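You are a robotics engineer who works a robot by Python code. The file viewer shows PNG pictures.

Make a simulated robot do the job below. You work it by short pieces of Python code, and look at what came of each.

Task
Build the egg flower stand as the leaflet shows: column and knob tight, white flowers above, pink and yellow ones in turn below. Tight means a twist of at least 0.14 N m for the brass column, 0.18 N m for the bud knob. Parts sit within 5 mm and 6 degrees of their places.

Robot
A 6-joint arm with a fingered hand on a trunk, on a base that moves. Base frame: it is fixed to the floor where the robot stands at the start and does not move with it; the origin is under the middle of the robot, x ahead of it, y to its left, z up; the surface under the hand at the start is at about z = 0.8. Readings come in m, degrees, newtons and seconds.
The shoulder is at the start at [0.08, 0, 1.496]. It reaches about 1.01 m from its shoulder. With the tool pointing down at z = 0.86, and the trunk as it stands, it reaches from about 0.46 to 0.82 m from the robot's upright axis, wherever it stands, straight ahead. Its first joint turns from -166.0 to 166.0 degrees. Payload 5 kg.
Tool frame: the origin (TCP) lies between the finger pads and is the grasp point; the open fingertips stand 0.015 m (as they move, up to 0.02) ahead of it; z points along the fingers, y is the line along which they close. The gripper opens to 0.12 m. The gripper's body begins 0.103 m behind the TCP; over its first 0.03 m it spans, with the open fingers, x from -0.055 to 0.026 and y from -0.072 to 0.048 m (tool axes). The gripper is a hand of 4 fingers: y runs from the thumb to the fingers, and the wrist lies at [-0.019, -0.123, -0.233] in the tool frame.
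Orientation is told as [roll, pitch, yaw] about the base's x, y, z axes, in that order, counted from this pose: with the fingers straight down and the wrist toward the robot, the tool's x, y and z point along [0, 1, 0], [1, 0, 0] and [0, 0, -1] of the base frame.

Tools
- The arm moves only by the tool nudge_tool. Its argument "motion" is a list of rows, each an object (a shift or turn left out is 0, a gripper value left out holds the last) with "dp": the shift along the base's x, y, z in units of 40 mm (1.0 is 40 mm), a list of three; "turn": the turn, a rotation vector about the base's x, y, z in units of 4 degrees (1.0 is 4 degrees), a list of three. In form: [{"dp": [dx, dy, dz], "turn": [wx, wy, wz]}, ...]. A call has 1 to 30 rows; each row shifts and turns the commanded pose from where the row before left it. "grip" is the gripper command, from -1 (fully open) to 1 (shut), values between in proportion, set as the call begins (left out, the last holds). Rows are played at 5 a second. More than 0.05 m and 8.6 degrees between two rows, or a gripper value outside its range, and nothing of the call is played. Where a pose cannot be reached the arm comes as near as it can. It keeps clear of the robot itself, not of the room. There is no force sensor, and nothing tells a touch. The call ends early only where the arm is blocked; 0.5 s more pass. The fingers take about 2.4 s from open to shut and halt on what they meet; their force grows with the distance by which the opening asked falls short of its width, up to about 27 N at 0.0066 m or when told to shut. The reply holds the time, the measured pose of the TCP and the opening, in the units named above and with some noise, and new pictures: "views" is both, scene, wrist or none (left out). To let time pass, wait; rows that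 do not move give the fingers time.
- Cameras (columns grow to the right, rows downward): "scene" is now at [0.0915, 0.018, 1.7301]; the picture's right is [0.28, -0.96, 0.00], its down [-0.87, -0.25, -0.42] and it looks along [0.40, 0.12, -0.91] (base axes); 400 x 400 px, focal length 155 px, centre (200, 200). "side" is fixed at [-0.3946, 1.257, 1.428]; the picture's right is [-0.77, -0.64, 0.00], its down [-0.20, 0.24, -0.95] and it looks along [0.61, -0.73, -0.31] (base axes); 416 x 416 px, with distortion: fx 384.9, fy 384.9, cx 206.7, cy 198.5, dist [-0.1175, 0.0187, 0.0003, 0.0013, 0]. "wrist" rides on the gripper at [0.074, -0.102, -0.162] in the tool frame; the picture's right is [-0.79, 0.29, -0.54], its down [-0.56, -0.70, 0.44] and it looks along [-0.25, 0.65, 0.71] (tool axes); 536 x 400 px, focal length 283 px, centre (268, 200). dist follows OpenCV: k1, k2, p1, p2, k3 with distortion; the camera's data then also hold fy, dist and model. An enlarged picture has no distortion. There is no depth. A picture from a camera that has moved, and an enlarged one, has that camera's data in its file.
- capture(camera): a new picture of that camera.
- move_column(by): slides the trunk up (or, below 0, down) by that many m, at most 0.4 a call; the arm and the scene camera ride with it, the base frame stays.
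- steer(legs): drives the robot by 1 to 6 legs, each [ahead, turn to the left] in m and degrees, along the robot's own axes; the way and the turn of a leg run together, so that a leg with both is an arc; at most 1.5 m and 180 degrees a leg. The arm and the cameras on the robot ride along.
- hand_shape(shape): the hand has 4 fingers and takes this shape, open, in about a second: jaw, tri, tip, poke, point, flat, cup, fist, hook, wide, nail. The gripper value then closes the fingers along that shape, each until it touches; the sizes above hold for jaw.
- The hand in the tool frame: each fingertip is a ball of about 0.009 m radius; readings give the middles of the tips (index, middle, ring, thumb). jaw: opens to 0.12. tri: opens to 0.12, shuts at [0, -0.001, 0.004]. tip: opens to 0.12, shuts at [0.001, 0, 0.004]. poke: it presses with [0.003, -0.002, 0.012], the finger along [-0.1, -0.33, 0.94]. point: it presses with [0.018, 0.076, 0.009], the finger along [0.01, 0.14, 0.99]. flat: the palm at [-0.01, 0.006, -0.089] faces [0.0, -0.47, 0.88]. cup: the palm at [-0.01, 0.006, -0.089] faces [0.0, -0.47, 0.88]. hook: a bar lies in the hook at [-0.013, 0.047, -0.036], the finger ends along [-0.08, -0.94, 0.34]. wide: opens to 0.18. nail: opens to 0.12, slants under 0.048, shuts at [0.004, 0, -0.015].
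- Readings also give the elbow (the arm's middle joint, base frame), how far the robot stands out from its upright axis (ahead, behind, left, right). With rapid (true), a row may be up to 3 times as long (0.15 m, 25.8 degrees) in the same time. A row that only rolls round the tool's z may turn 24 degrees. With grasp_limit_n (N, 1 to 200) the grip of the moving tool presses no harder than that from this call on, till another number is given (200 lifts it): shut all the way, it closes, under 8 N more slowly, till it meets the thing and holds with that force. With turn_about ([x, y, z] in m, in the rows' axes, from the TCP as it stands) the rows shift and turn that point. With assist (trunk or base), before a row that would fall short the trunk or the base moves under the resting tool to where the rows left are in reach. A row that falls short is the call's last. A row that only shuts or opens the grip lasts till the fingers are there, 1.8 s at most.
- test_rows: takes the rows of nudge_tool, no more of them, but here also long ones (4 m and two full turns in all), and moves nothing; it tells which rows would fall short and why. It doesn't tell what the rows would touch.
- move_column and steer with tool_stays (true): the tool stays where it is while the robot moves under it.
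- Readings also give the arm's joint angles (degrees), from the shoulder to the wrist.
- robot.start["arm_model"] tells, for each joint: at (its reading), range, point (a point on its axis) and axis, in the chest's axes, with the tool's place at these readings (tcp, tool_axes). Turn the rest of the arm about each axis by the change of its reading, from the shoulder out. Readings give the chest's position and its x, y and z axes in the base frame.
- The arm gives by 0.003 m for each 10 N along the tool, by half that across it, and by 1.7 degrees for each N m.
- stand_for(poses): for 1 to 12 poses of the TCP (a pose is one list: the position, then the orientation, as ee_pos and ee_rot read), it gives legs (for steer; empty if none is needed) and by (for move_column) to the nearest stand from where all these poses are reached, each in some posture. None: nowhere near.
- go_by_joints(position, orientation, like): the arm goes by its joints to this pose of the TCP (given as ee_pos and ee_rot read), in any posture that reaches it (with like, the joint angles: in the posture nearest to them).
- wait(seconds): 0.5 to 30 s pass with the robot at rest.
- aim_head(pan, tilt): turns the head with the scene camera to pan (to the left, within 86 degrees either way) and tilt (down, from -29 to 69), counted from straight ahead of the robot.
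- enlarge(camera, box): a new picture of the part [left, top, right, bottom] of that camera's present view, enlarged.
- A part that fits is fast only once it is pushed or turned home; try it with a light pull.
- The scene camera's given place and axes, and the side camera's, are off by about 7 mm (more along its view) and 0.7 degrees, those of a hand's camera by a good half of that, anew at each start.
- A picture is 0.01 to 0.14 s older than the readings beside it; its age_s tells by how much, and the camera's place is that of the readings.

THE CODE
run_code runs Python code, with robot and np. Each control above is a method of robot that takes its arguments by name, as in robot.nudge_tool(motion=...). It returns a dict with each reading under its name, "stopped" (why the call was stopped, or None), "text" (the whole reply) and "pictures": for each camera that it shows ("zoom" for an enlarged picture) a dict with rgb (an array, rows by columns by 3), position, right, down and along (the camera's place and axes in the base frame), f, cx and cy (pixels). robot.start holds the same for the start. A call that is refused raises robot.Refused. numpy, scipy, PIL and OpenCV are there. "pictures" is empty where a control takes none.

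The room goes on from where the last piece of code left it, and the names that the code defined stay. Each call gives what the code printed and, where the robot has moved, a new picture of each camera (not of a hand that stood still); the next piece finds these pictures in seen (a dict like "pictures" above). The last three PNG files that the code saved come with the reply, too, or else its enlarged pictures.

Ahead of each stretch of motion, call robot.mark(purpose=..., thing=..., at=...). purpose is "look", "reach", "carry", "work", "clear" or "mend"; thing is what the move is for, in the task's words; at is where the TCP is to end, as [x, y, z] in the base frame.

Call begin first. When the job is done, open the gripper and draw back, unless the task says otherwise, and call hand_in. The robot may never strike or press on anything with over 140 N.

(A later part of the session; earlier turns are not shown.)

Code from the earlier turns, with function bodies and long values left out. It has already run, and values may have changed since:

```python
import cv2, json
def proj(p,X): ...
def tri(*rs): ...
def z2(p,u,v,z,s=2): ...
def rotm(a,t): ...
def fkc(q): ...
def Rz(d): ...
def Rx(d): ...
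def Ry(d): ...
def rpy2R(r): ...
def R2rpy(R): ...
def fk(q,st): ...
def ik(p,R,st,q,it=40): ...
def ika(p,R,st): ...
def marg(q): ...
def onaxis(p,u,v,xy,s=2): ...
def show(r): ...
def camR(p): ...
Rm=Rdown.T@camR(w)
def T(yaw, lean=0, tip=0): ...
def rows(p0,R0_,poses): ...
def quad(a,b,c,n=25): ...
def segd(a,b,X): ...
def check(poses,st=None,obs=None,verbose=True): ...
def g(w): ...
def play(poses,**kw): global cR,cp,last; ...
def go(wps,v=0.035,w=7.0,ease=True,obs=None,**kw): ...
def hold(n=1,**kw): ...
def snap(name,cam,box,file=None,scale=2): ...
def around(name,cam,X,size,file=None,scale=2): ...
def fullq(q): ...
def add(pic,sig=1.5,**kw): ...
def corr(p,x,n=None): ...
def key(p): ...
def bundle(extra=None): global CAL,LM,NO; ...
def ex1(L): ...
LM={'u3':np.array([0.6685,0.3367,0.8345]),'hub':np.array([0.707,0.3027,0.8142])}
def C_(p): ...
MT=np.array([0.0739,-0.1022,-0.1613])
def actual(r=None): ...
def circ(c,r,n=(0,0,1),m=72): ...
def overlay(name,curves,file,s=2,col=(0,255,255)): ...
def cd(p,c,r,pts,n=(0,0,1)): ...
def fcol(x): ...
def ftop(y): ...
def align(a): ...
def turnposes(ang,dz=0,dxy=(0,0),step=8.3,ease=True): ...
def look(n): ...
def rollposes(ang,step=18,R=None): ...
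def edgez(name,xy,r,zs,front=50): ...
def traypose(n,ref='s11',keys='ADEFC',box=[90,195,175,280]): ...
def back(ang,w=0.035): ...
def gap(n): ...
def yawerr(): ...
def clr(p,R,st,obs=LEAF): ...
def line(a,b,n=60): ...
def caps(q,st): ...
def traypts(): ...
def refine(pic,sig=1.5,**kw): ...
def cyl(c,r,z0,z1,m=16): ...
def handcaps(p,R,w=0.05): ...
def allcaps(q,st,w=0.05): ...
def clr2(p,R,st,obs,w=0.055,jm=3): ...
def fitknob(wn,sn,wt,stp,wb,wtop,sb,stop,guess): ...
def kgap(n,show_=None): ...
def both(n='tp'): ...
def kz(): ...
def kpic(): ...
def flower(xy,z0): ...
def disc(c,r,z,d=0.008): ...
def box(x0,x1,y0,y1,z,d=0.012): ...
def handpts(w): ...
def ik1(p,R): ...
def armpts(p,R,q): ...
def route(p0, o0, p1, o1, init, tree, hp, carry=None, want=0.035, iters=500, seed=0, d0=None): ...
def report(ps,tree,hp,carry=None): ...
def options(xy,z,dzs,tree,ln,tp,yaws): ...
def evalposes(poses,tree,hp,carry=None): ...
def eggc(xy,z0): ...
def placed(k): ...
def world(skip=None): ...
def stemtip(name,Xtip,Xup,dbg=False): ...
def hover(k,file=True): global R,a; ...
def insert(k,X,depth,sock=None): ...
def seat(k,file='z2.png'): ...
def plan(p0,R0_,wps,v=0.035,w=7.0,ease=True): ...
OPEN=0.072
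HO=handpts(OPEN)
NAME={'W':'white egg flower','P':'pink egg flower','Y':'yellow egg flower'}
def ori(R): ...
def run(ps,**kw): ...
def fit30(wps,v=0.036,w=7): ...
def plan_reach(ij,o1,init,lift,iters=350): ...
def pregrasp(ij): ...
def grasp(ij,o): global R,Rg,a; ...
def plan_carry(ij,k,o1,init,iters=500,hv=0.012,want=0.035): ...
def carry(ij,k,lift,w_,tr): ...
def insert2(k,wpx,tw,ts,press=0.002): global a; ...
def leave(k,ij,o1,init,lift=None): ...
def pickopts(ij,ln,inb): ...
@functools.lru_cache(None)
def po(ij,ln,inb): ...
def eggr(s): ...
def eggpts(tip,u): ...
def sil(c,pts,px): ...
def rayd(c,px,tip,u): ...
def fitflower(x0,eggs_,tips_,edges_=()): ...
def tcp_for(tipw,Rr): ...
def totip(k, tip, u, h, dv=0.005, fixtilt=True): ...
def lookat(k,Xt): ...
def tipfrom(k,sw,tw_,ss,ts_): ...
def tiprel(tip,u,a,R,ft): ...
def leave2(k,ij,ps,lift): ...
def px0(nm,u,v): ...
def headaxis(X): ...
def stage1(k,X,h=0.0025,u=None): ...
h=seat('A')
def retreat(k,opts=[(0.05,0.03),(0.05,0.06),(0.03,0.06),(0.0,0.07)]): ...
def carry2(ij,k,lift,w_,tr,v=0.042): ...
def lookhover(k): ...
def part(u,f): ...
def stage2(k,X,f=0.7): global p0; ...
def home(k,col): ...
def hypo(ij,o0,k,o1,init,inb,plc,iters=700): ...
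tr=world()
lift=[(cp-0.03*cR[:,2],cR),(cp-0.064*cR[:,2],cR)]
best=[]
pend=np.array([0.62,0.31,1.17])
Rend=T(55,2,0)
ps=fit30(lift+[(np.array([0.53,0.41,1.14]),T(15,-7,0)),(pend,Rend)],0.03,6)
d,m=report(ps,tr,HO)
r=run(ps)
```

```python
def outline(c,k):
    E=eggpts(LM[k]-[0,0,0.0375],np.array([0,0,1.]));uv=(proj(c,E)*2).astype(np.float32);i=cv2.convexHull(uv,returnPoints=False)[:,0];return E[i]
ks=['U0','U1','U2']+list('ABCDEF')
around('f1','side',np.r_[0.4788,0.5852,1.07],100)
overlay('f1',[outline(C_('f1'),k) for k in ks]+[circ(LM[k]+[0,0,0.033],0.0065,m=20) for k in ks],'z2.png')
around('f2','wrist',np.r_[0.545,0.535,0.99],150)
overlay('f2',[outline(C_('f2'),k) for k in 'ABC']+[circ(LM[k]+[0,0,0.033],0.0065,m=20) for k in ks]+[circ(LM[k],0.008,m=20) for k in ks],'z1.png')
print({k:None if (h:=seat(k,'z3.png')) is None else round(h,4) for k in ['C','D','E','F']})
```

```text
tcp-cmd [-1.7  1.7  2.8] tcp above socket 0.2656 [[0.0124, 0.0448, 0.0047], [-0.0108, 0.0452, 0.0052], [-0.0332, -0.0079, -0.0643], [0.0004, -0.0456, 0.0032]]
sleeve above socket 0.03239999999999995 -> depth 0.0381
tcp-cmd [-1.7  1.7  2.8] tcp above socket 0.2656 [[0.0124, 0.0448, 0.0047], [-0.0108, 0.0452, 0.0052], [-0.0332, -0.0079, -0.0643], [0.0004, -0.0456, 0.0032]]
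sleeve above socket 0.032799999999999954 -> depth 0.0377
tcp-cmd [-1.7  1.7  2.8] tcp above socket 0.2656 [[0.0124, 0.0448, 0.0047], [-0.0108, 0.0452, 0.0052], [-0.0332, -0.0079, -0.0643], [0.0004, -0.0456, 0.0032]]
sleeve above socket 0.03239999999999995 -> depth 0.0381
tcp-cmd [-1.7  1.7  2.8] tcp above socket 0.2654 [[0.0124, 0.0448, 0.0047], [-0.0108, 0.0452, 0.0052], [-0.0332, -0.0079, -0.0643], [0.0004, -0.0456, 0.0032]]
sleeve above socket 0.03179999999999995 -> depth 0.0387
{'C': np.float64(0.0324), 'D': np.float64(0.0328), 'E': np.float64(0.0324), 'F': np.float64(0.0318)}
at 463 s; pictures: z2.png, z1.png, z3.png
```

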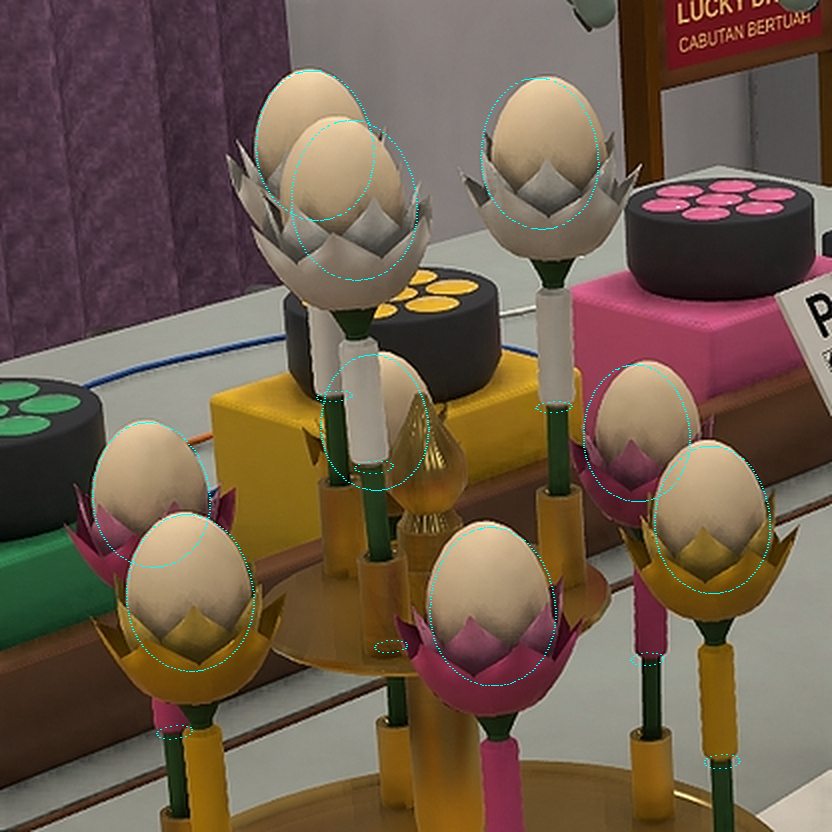

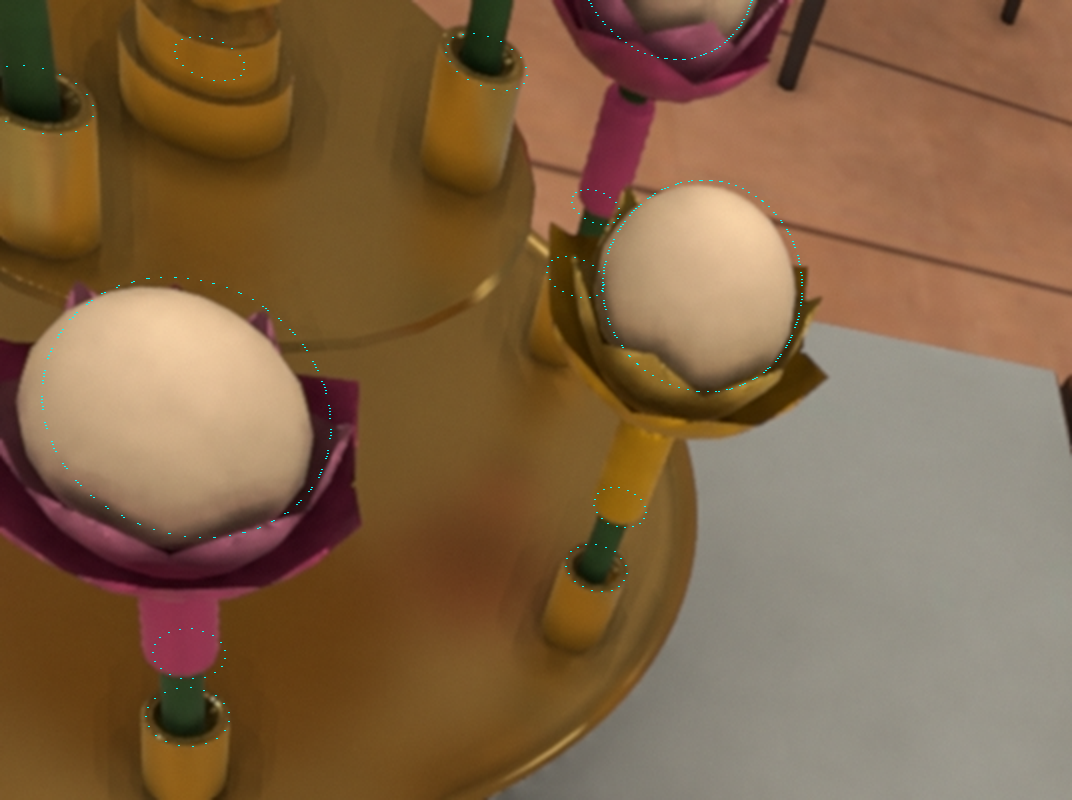

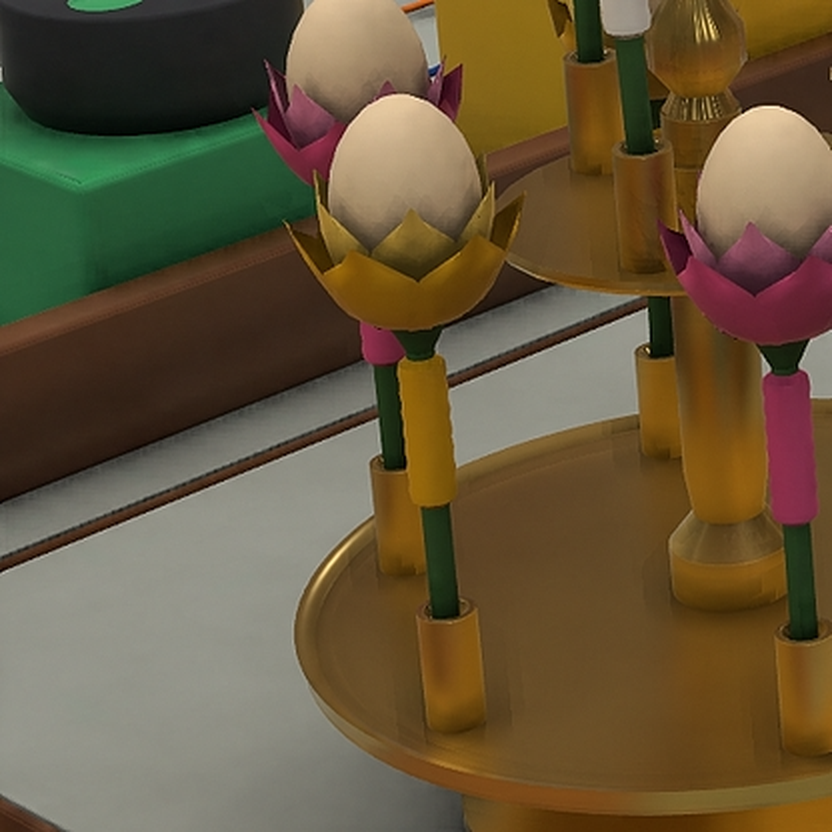

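Request:
hand_in()

```text
Handed in.
```

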